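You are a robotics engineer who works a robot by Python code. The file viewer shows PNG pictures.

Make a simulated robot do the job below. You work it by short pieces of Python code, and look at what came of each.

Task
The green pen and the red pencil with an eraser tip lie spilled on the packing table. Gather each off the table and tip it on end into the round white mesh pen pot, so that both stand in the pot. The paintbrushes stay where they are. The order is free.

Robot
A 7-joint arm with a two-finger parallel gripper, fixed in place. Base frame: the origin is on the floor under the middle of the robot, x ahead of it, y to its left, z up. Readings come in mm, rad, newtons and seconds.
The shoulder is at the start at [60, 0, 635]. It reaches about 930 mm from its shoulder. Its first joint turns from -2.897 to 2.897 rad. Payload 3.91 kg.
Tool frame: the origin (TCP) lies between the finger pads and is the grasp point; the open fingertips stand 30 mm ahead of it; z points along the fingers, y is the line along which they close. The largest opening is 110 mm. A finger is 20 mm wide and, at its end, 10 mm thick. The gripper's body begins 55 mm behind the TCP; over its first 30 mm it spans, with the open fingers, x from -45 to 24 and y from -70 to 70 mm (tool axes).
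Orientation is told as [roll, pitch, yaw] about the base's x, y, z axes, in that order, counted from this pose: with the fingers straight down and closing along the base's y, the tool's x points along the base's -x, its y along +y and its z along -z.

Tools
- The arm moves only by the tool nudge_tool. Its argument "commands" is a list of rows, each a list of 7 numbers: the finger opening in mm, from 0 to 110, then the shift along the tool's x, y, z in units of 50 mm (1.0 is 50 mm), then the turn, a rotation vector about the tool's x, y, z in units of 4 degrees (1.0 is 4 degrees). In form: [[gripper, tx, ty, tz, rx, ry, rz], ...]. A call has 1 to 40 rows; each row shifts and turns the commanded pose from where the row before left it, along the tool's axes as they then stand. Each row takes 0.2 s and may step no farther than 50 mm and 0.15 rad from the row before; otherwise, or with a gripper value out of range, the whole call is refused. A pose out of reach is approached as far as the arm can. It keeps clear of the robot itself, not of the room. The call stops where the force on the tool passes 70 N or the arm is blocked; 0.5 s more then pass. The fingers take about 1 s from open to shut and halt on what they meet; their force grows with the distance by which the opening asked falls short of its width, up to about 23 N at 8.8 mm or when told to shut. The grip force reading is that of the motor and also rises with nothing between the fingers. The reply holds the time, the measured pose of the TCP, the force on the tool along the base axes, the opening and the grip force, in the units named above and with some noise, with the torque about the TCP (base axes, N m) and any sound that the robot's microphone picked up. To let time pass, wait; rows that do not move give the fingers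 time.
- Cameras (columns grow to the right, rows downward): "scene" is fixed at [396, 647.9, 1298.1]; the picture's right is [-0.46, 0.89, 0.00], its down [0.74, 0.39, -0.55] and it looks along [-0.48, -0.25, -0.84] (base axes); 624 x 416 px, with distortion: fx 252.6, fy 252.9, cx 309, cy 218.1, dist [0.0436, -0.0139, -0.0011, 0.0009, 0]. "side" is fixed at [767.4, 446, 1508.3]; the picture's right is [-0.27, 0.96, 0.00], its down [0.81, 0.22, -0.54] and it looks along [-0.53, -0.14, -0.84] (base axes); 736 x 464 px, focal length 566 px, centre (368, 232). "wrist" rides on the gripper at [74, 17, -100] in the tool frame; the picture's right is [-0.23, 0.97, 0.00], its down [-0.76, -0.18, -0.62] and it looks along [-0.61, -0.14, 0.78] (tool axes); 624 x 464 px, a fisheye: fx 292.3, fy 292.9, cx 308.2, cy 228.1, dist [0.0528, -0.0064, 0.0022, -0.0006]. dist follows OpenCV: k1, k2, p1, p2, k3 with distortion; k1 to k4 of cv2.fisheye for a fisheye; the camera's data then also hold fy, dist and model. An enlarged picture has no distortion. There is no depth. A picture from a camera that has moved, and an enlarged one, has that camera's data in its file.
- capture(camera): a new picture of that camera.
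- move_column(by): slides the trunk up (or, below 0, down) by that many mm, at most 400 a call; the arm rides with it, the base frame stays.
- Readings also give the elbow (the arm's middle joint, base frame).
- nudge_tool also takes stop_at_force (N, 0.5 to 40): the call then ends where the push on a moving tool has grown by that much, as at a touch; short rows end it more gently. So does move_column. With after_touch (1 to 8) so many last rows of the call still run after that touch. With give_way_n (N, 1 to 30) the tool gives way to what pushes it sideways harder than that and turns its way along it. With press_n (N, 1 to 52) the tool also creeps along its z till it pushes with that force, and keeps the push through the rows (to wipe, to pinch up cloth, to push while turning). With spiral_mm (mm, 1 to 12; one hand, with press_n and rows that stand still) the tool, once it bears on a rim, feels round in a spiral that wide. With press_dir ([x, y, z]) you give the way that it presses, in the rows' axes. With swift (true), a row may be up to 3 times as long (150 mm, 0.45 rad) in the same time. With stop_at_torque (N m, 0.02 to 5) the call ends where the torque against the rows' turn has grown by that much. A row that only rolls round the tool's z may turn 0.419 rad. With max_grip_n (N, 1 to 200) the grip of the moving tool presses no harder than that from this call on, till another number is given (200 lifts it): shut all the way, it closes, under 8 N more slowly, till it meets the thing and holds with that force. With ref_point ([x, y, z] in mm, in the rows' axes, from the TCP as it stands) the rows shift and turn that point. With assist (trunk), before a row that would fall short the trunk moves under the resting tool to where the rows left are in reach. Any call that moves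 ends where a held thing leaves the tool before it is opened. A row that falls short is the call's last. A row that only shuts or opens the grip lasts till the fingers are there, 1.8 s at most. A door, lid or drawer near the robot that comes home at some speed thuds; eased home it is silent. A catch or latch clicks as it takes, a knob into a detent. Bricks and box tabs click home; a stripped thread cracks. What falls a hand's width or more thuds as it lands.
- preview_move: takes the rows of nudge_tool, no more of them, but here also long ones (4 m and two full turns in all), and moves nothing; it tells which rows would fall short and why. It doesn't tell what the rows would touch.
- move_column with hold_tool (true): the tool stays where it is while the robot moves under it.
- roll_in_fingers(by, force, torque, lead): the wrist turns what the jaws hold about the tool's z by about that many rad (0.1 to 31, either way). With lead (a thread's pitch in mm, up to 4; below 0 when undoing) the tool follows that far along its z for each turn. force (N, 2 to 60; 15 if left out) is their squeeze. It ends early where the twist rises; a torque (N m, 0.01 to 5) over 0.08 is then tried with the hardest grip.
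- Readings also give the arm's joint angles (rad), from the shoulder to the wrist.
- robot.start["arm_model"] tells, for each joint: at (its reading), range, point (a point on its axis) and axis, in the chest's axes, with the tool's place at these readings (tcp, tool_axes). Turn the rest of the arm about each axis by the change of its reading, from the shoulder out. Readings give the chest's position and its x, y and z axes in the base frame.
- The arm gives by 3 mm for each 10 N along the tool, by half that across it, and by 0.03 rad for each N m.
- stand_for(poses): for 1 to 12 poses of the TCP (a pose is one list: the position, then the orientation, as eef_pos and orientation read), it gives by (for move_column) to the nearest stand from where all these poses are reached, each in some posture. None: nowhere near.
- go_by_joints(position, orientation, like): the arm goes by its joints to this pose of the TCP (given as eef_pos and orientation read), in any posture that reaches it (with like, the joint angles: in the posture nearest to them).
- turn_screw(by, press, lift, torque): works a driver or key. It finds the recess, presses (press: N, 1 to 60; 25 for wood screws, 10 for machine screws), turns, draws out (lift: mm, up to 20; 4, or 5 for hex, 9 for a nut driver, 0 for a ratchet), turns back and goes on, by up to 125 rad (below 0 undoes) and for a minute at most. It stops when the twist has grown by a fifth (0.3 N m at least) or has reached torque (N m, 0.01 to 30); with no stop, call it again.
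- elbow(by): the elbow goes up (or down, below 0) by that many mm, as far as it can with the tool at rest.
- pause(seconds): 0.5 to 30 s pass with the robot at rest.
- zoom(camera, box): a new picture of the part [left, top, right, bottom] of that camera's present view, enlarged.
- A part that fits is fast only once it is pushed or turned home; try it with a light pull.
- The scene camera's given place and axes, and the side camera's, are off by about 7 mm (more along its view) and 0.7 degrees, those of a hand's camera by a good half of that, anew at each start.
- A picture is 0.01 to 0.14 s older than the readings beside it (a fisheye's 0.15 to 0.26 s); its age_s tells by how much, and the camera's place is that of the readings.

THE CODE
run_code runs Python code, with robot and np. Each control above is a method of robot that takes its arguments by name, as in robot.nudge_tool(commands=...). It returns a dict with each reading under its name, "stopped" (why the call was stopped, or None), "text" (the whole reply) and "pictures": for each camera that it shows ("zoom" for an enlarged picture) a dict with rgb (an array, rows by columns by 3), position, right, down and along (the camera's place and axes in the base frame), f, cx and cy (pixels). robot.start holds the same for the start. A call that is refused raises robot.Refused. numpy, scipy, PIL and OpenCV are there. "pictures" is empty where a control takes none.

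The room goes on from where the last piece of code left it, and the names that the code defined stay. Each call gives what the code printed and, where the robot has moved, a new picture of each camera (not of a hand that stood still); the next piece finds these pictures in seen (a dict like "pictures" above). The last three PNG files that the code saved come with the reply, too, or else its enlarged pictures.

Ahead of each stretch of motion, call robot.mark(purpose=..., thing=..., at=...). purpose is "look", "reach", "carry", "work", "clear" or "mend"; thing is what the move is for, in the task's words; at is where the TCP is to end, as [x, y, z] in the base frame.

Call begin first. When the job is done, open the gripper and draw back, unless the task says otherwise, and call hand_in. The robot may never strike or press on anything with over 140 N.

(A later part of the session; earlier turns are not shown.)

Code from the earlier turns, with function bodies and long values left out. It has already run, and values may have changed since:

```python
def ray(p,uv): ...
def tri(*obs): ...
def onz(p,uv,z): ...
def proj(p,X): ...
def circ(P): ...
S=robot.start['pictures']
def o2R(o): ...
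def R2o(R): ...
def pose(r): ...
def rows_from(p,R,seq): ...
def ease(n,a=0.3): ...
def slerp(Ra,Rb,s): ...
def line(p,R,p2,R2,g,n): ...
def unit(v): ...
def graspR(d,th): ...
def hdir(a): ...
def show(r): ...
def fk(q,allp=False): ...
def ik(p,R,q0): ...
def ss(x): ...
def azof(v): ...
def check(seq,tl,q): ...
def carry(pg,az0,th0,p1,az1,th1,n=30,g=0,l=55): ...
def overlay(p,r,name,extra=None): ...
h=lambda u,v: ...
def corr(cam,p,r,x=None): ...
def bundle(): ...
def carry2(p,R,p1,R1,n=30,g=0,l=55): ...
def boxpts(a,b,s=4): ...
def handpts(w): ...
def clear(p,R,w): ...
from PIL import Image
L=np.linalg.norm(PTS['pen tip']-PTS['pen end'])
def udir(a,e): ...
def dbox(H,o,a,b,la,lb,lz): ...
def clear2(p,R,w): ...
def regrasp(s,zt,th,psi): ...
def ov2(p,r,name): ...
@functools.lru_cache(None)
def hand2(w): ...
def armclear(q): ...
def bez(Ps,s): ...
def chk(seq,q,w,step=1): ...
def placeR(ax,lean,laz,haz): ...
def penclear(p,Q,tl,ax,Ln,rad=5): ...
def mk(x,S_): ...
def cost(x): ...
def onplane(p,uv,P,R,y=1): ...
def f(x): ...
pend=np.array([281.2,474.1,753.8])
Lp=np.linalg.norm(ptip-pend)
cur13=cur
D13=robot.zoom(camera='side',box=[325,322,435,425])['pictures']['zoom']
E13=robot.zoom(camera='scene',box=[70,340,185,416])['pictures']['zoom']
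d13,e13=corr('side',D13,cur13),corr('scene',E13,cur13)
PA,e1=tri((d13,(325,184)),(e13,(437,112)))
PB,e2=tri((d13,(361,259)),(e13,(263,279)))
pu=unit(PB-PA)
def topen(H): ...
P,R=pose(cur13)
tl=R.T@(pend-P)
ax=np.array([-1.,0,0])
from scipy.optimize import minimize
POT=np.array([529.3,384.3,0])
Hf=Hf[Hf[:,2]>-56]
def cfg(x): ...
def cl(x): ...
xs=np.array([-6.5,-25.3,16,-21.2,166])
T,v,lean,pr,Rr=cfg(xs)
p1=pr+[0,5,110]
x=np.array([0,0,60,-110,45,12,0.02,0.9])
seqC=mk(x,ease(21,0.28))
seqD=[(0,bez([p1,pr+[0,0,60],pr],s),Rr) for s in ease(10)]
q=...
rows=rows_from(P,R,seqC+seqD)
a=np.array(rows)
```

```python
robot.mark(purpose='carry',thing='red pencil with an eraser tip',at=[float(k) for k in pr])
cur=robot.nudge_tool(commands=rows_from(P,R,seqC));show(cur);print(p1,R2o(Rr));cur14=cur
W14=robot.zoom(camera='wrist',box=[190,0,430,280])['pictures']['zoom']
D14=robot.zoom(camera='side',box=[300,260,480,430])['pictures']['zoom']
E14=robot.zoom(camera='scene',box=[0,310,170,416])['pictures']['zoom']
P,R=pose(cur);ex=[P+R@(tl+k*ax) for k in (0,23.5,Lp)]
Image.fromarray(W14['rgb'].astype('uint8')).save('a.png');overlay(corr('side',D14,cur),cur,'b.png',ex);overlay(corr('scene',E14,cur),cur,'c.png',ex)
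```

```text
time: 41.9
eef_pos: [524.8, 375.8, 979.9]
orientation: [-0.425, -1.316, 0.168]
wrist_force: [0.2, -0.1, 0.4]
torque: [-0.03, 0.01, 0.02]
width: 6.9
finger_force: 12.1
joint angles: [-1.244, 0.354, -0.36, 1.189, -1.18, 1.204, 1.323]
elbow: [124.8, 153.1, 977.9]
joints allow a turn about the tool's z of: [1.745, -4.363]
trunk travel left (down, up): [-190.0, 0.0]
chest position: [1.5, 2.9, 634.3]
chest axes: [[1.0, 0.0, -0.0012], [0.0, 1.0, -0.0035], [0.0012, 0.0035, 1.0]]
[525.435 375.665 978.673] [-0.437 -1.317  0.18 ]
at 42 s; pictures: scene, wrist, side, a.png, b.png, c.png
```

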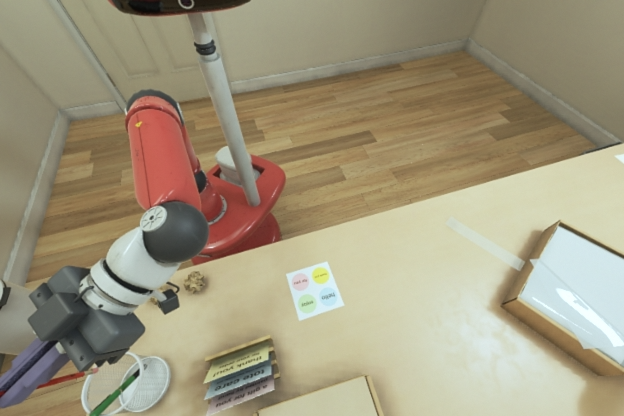

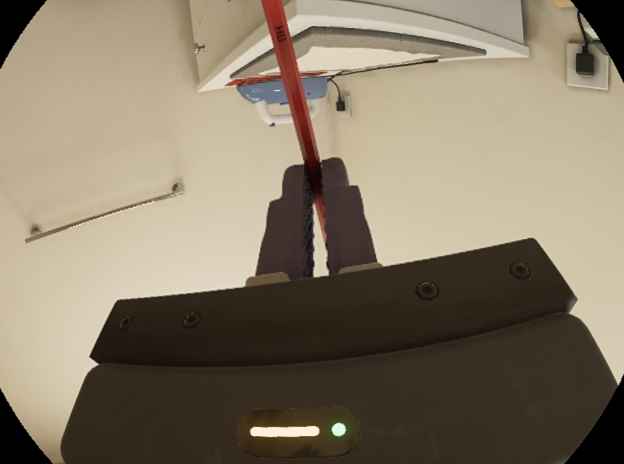

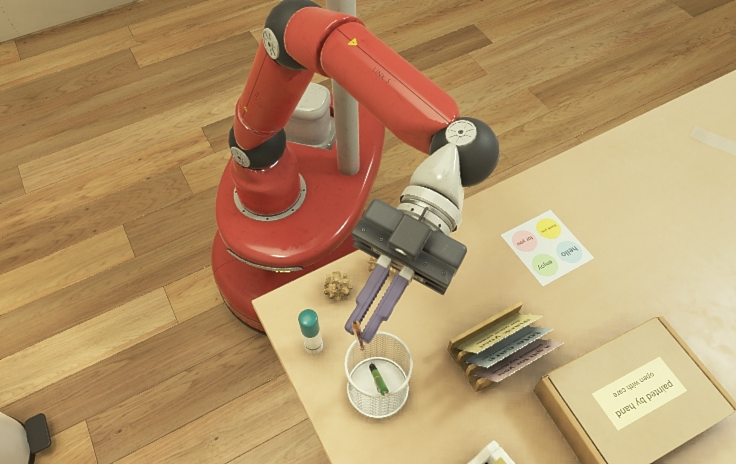

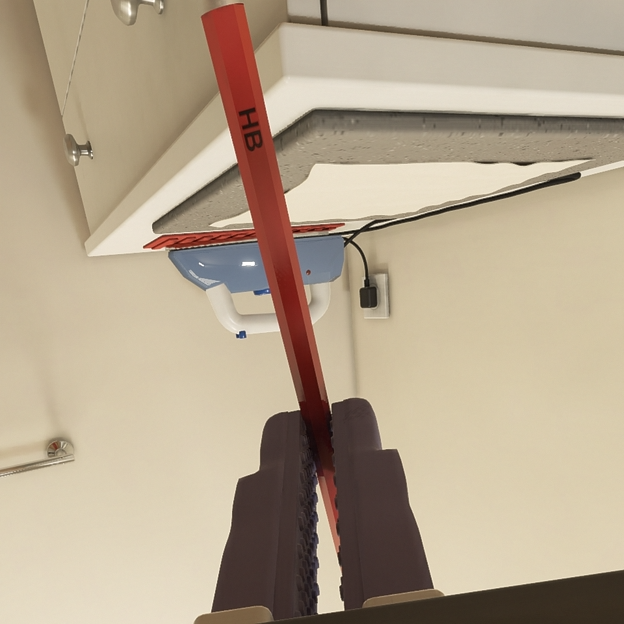

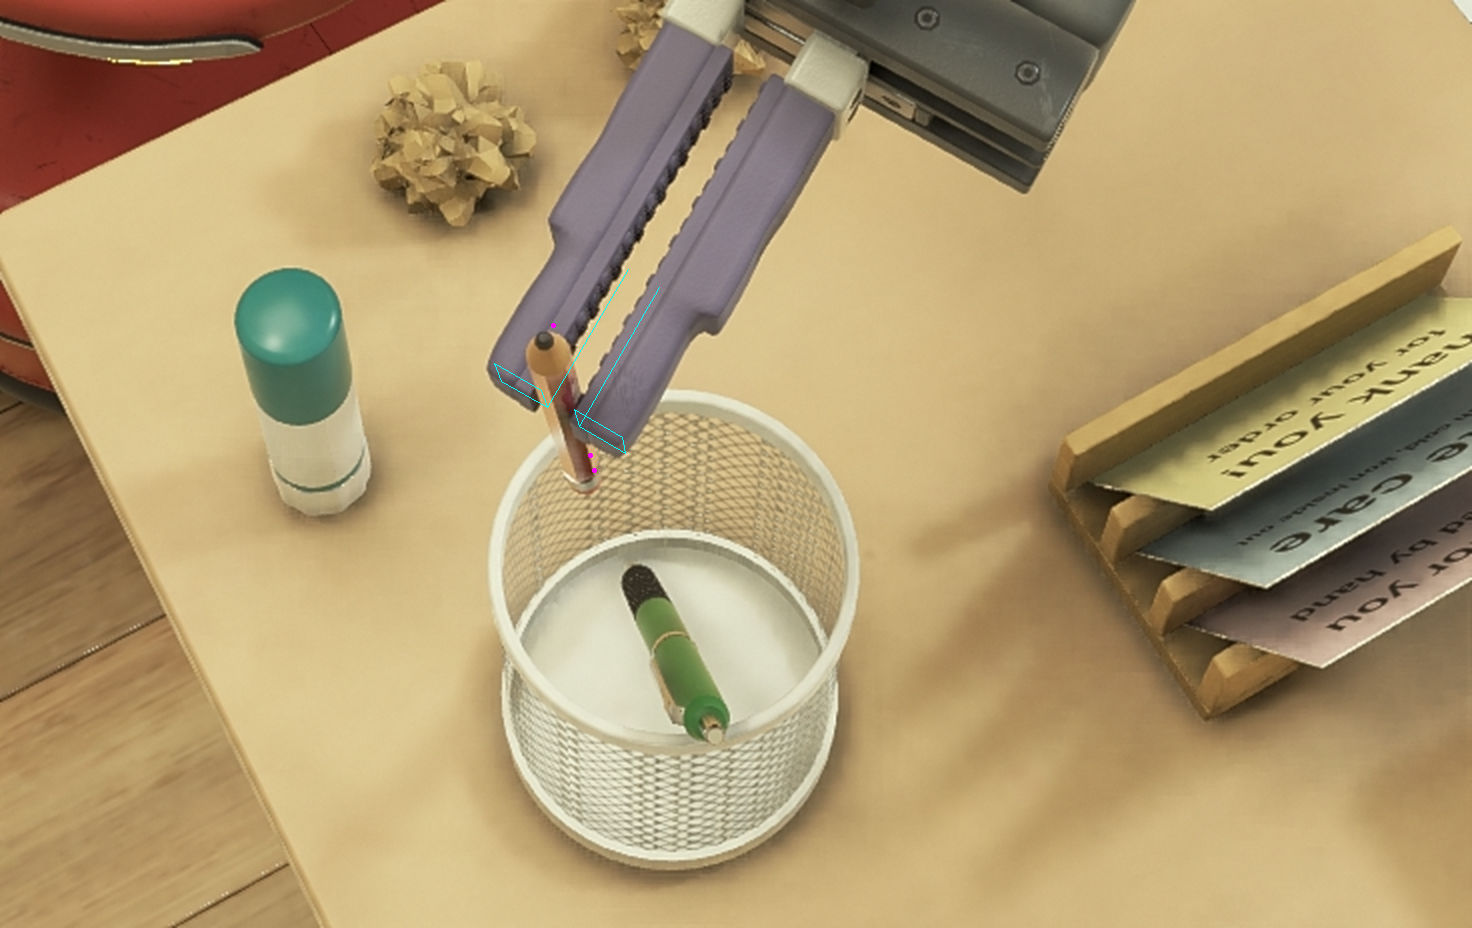

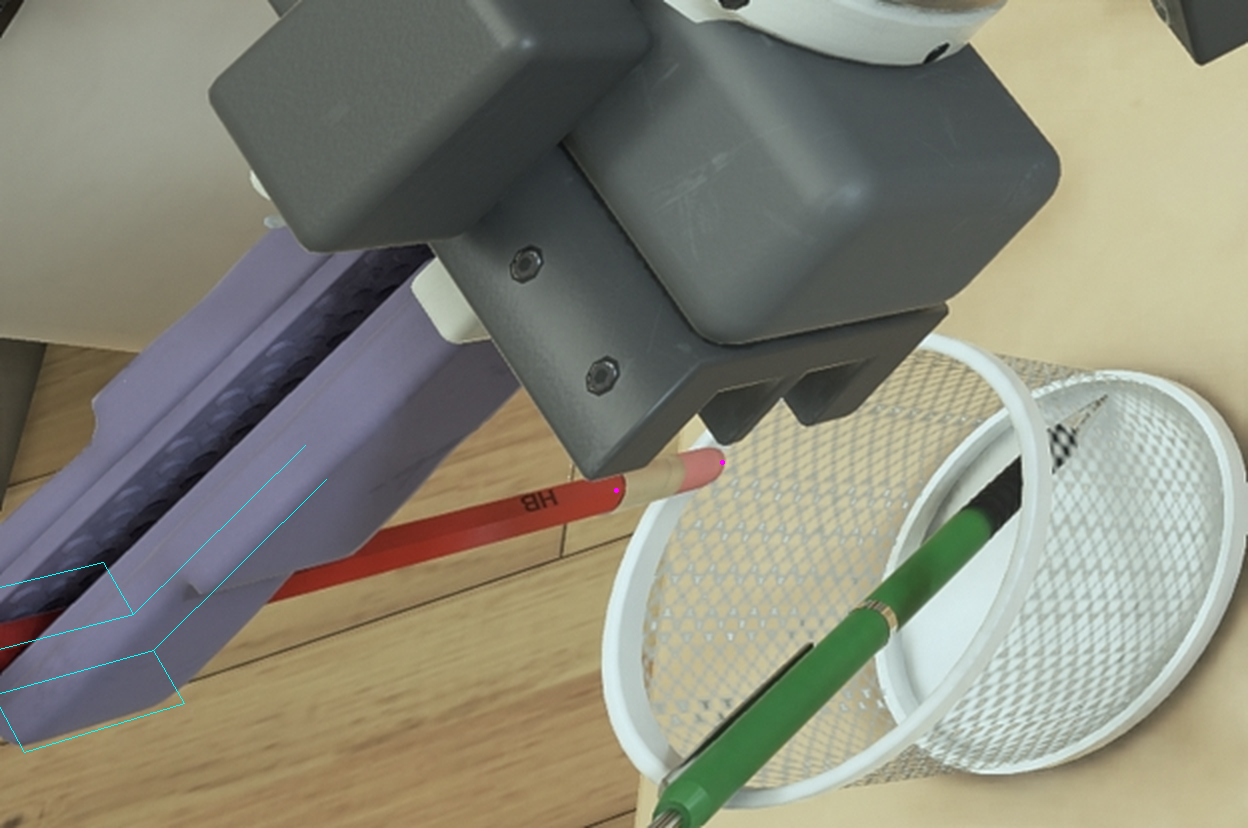

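```python
pr2=pr+[-1.2,0.8,-0.5]
seqD=[(0,bez([P,pr2+[0,0,60],pr2],s),slerp(R,Rr,s)) for s in ease(11)]
cur=robot.nudge_tool(commands=rows_from(P,R,seqD));show(cur);print(pr2);cur15=cur
D15=robot.zoom(camera='side',box=[300,290,470,430])['pictures']['zoom']
E15=robot.zoom(camera='scene',box=[30,310,200,416])['pictures']['zoom']
```

```text
time: 44.6
eef_pos: [525.8, 369.4, 867.2]
orientation: [-0.425, -1.316, 0.168]
wrist_force: [0.2, 0.3, 0.8]
torque: [0.02, 0.0, 0.02]
width: 6.9
finger_force: 11.5
joint angles: [-1.281, 0.347, -0.377, 1.527, -1.314, 1.119, 1.669]
elbow: [120.2, 149.5, 975.1]
joints allow a turn about the tool's z of: [1.396, -4.538]
trunk travel left (down, up): [-190.0, 0.0]
chest position: [1.5, 2.9, 634.3]
chest axes: [[1.0, 0.0, -0.0011], [0.0, 1.0, -0.0034], [0.0011, 0.0034, 1.0]]
[524.235 371.465 868.173]
at 45 s; pictures: scene, wrist, side, 123_zoom.png, 124_zoom.png
```

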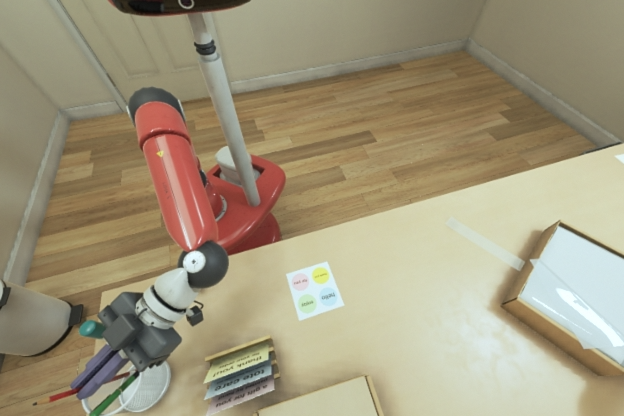

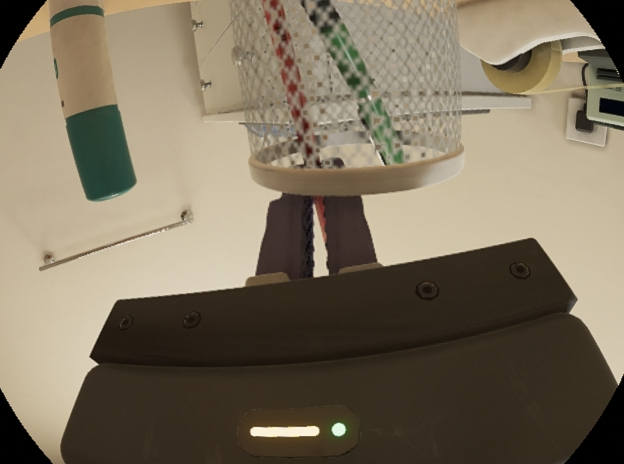

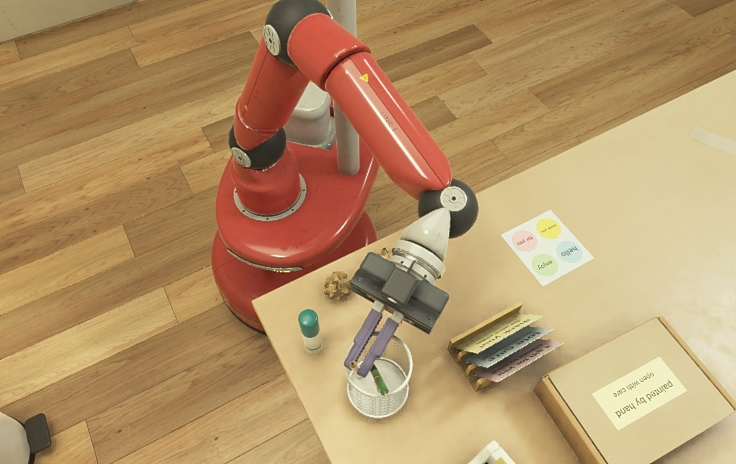

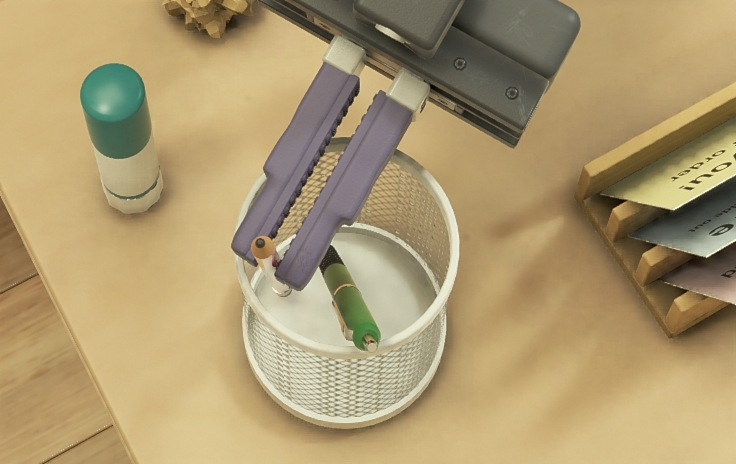

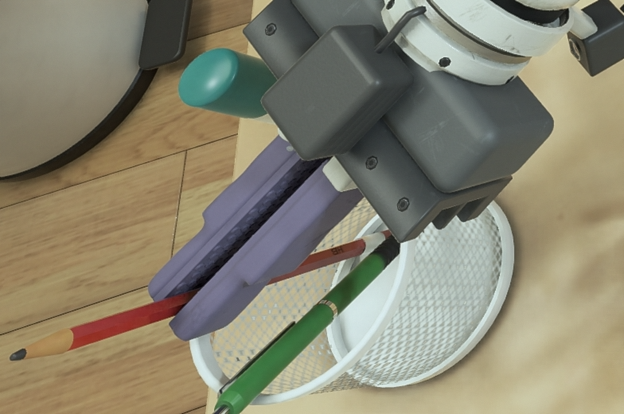

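```python
P,R=pose(cur15)
pe=P-85*R[:,2]+[0,0,55]
seq=[(17,P,R),(17,P,R)]+[(17 if s<0.45 else 60,bez([P,P-40*R[:,2]+[0,0,8],pe],s),R) for s in ease(10,0.4)]
print([list(clear2(p,Q,g).values())[:5] for g,p,Q in seq])
rows=rows_from(P,R,seq);pv=robot.preview_move(commands=rows)['text'];print(pv)
if 'every row' in pv:
    robot.mark(purpose='clear',thing='red pencil with an eraser tip',at=[float(k) for k in pe])
    cur=robot.nudge_tool(commands=rows);show(cur);cur16=cur
    D16=robot.zoom(camera='side',box=[325,322,435,425])['pictures']['zoom']
    E16=robot.zoom(camera='scene',box=[30,310,200,416])['pictures']['zoom']
    W16=robot.zoom(camera='wrist',box=[190,0,430,200])['pictures']['zoom']
```

```text
[[5, 48, 132, 39, 49], [5, 48, 132, 39, 49], [6, 49, 132, 39, 48], [8, 54, 135, 40, 47], [14, 56, 139, 43, 47], [22, 60, 145, 47, 49], [29, 49, 136, 57, 55], [40, 61, 148, 72, 67], [54, 76, 160, 87, 80], [66, 88, 170, 98, 91], [74, 95, 177, 106, 99], [77, 98, 179, 108, 101]]
every row is in reach
time: 47.5
eef_pos: [444.6, 393.1, 942.0]
orientation: [-0.454, -1.316, 0.194]
wrist_force: [0.3, 0.5, -0.5]
torque: [0.01, 0.0, -0.02]
width: 60.2
finger_force: 0.0
joint angles: [-1.4, 0.274, -0.311, 1.405, -1.272, 1.346, 1.508]
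elbow: [94.7, 131.8, 987.2]
joints allow a turn about the tool's z of: [1.396, -4.538]
trunk travel left (down, up): [-190.0, 0.0]
chest position: [1.2, 2.8, 634.3]
chest axes: [[1.0, 0.0, -0.0006], [0.0, 1.0, -0.0034], [0.0006, 0.0034, 1.0]]
at 48 s; pictures: scene, wrist, side, 128_zoom.png, 129_zoom.png, 130_zoom.png
```

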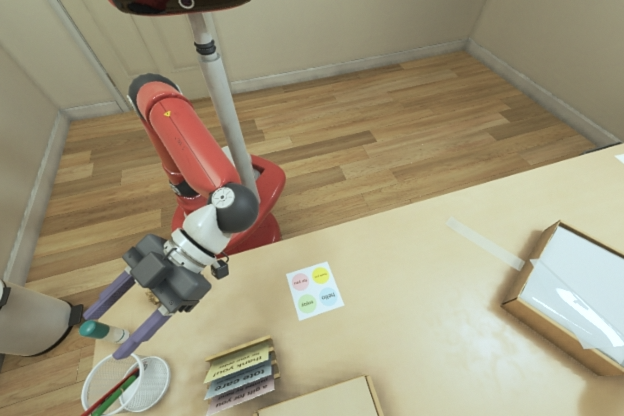

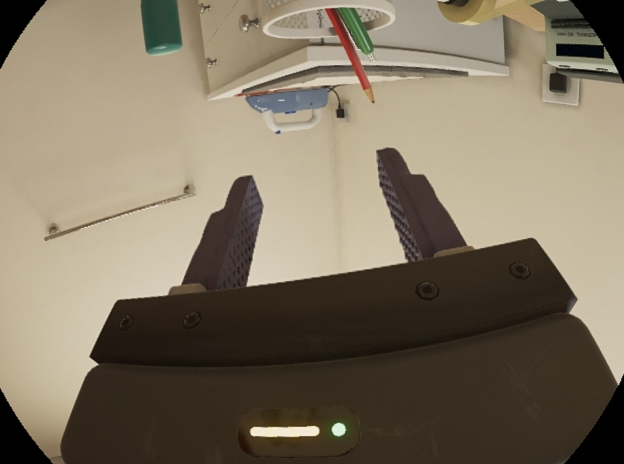

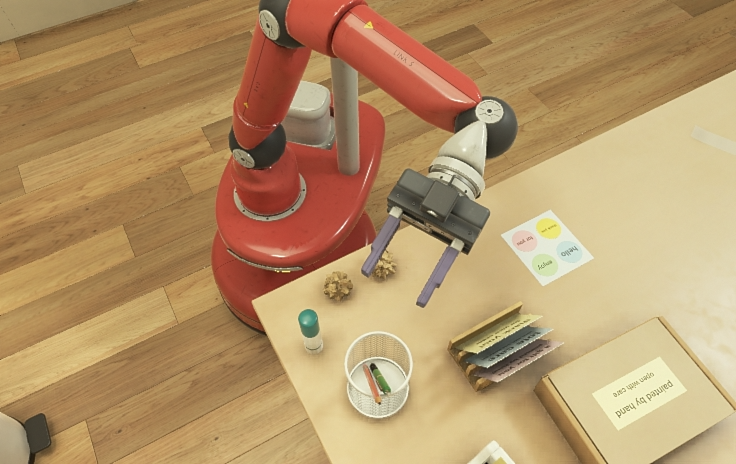

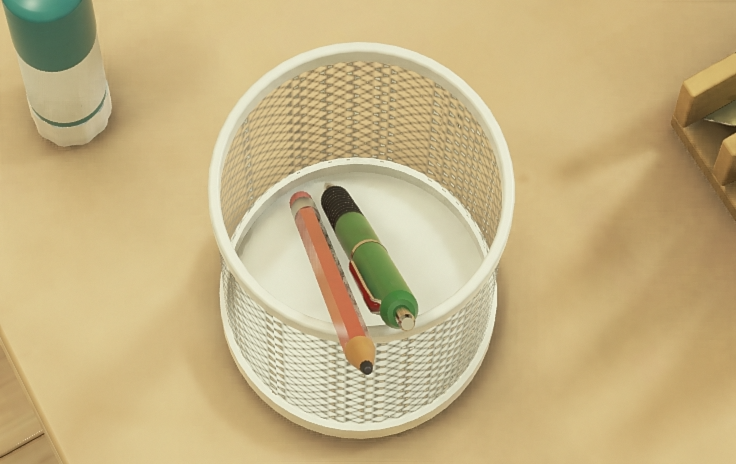

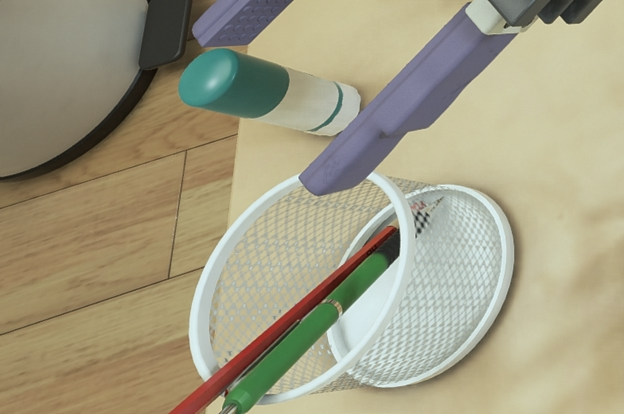

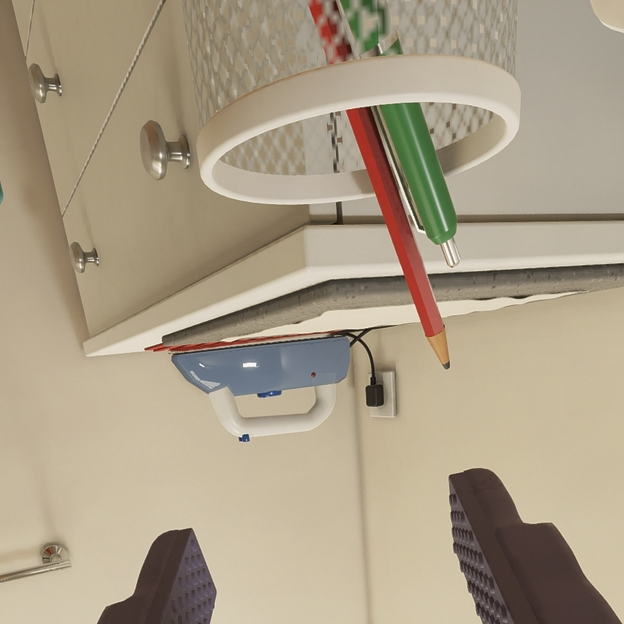

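```python
for k,nm in (('side','a.png'),('scene','b.png')):
    a=S[k]['rgb'].astype(float);b=robot.capture(camera=k)['pictures'][k]['rgb'].astype(float)
    Image.fromarray(np.clip(np.abs(a-b)*3,0,255).astype('uint8')).save(nm)
D17=robot.zoom(camera='side',box=[325,322,435,425])['pictures']['zoom']
Image.fromarray(D17['rgb'].astype('uint8')).save('c.png')
```

```text
at 48 s; pictures: a.png, b.png, c.png
```

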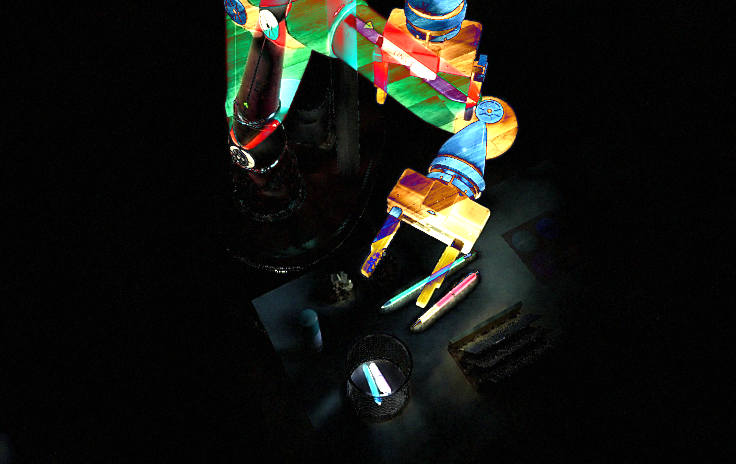

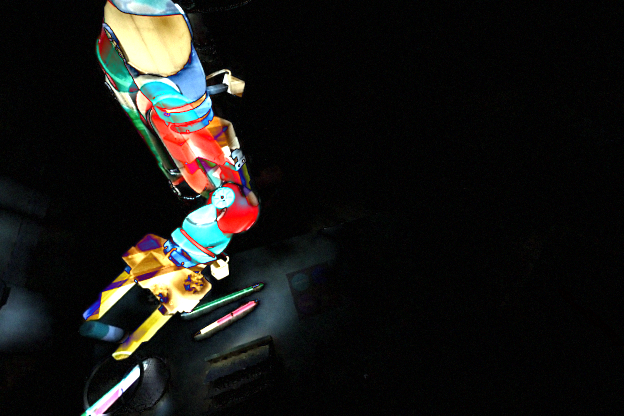

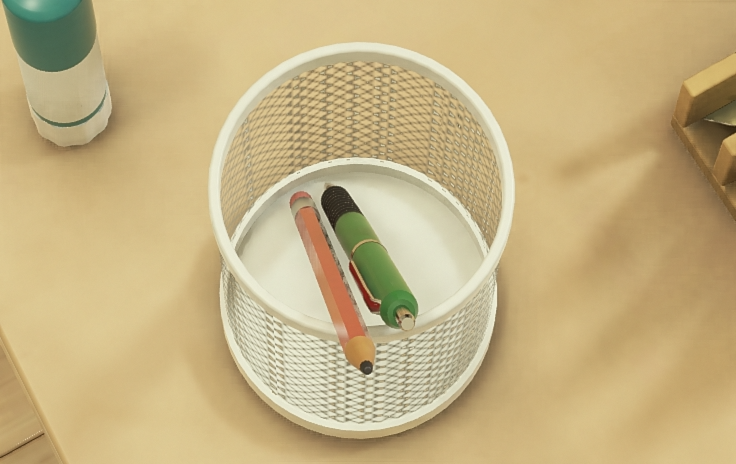

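Request:
hand_in()

```text
Handed in.
```

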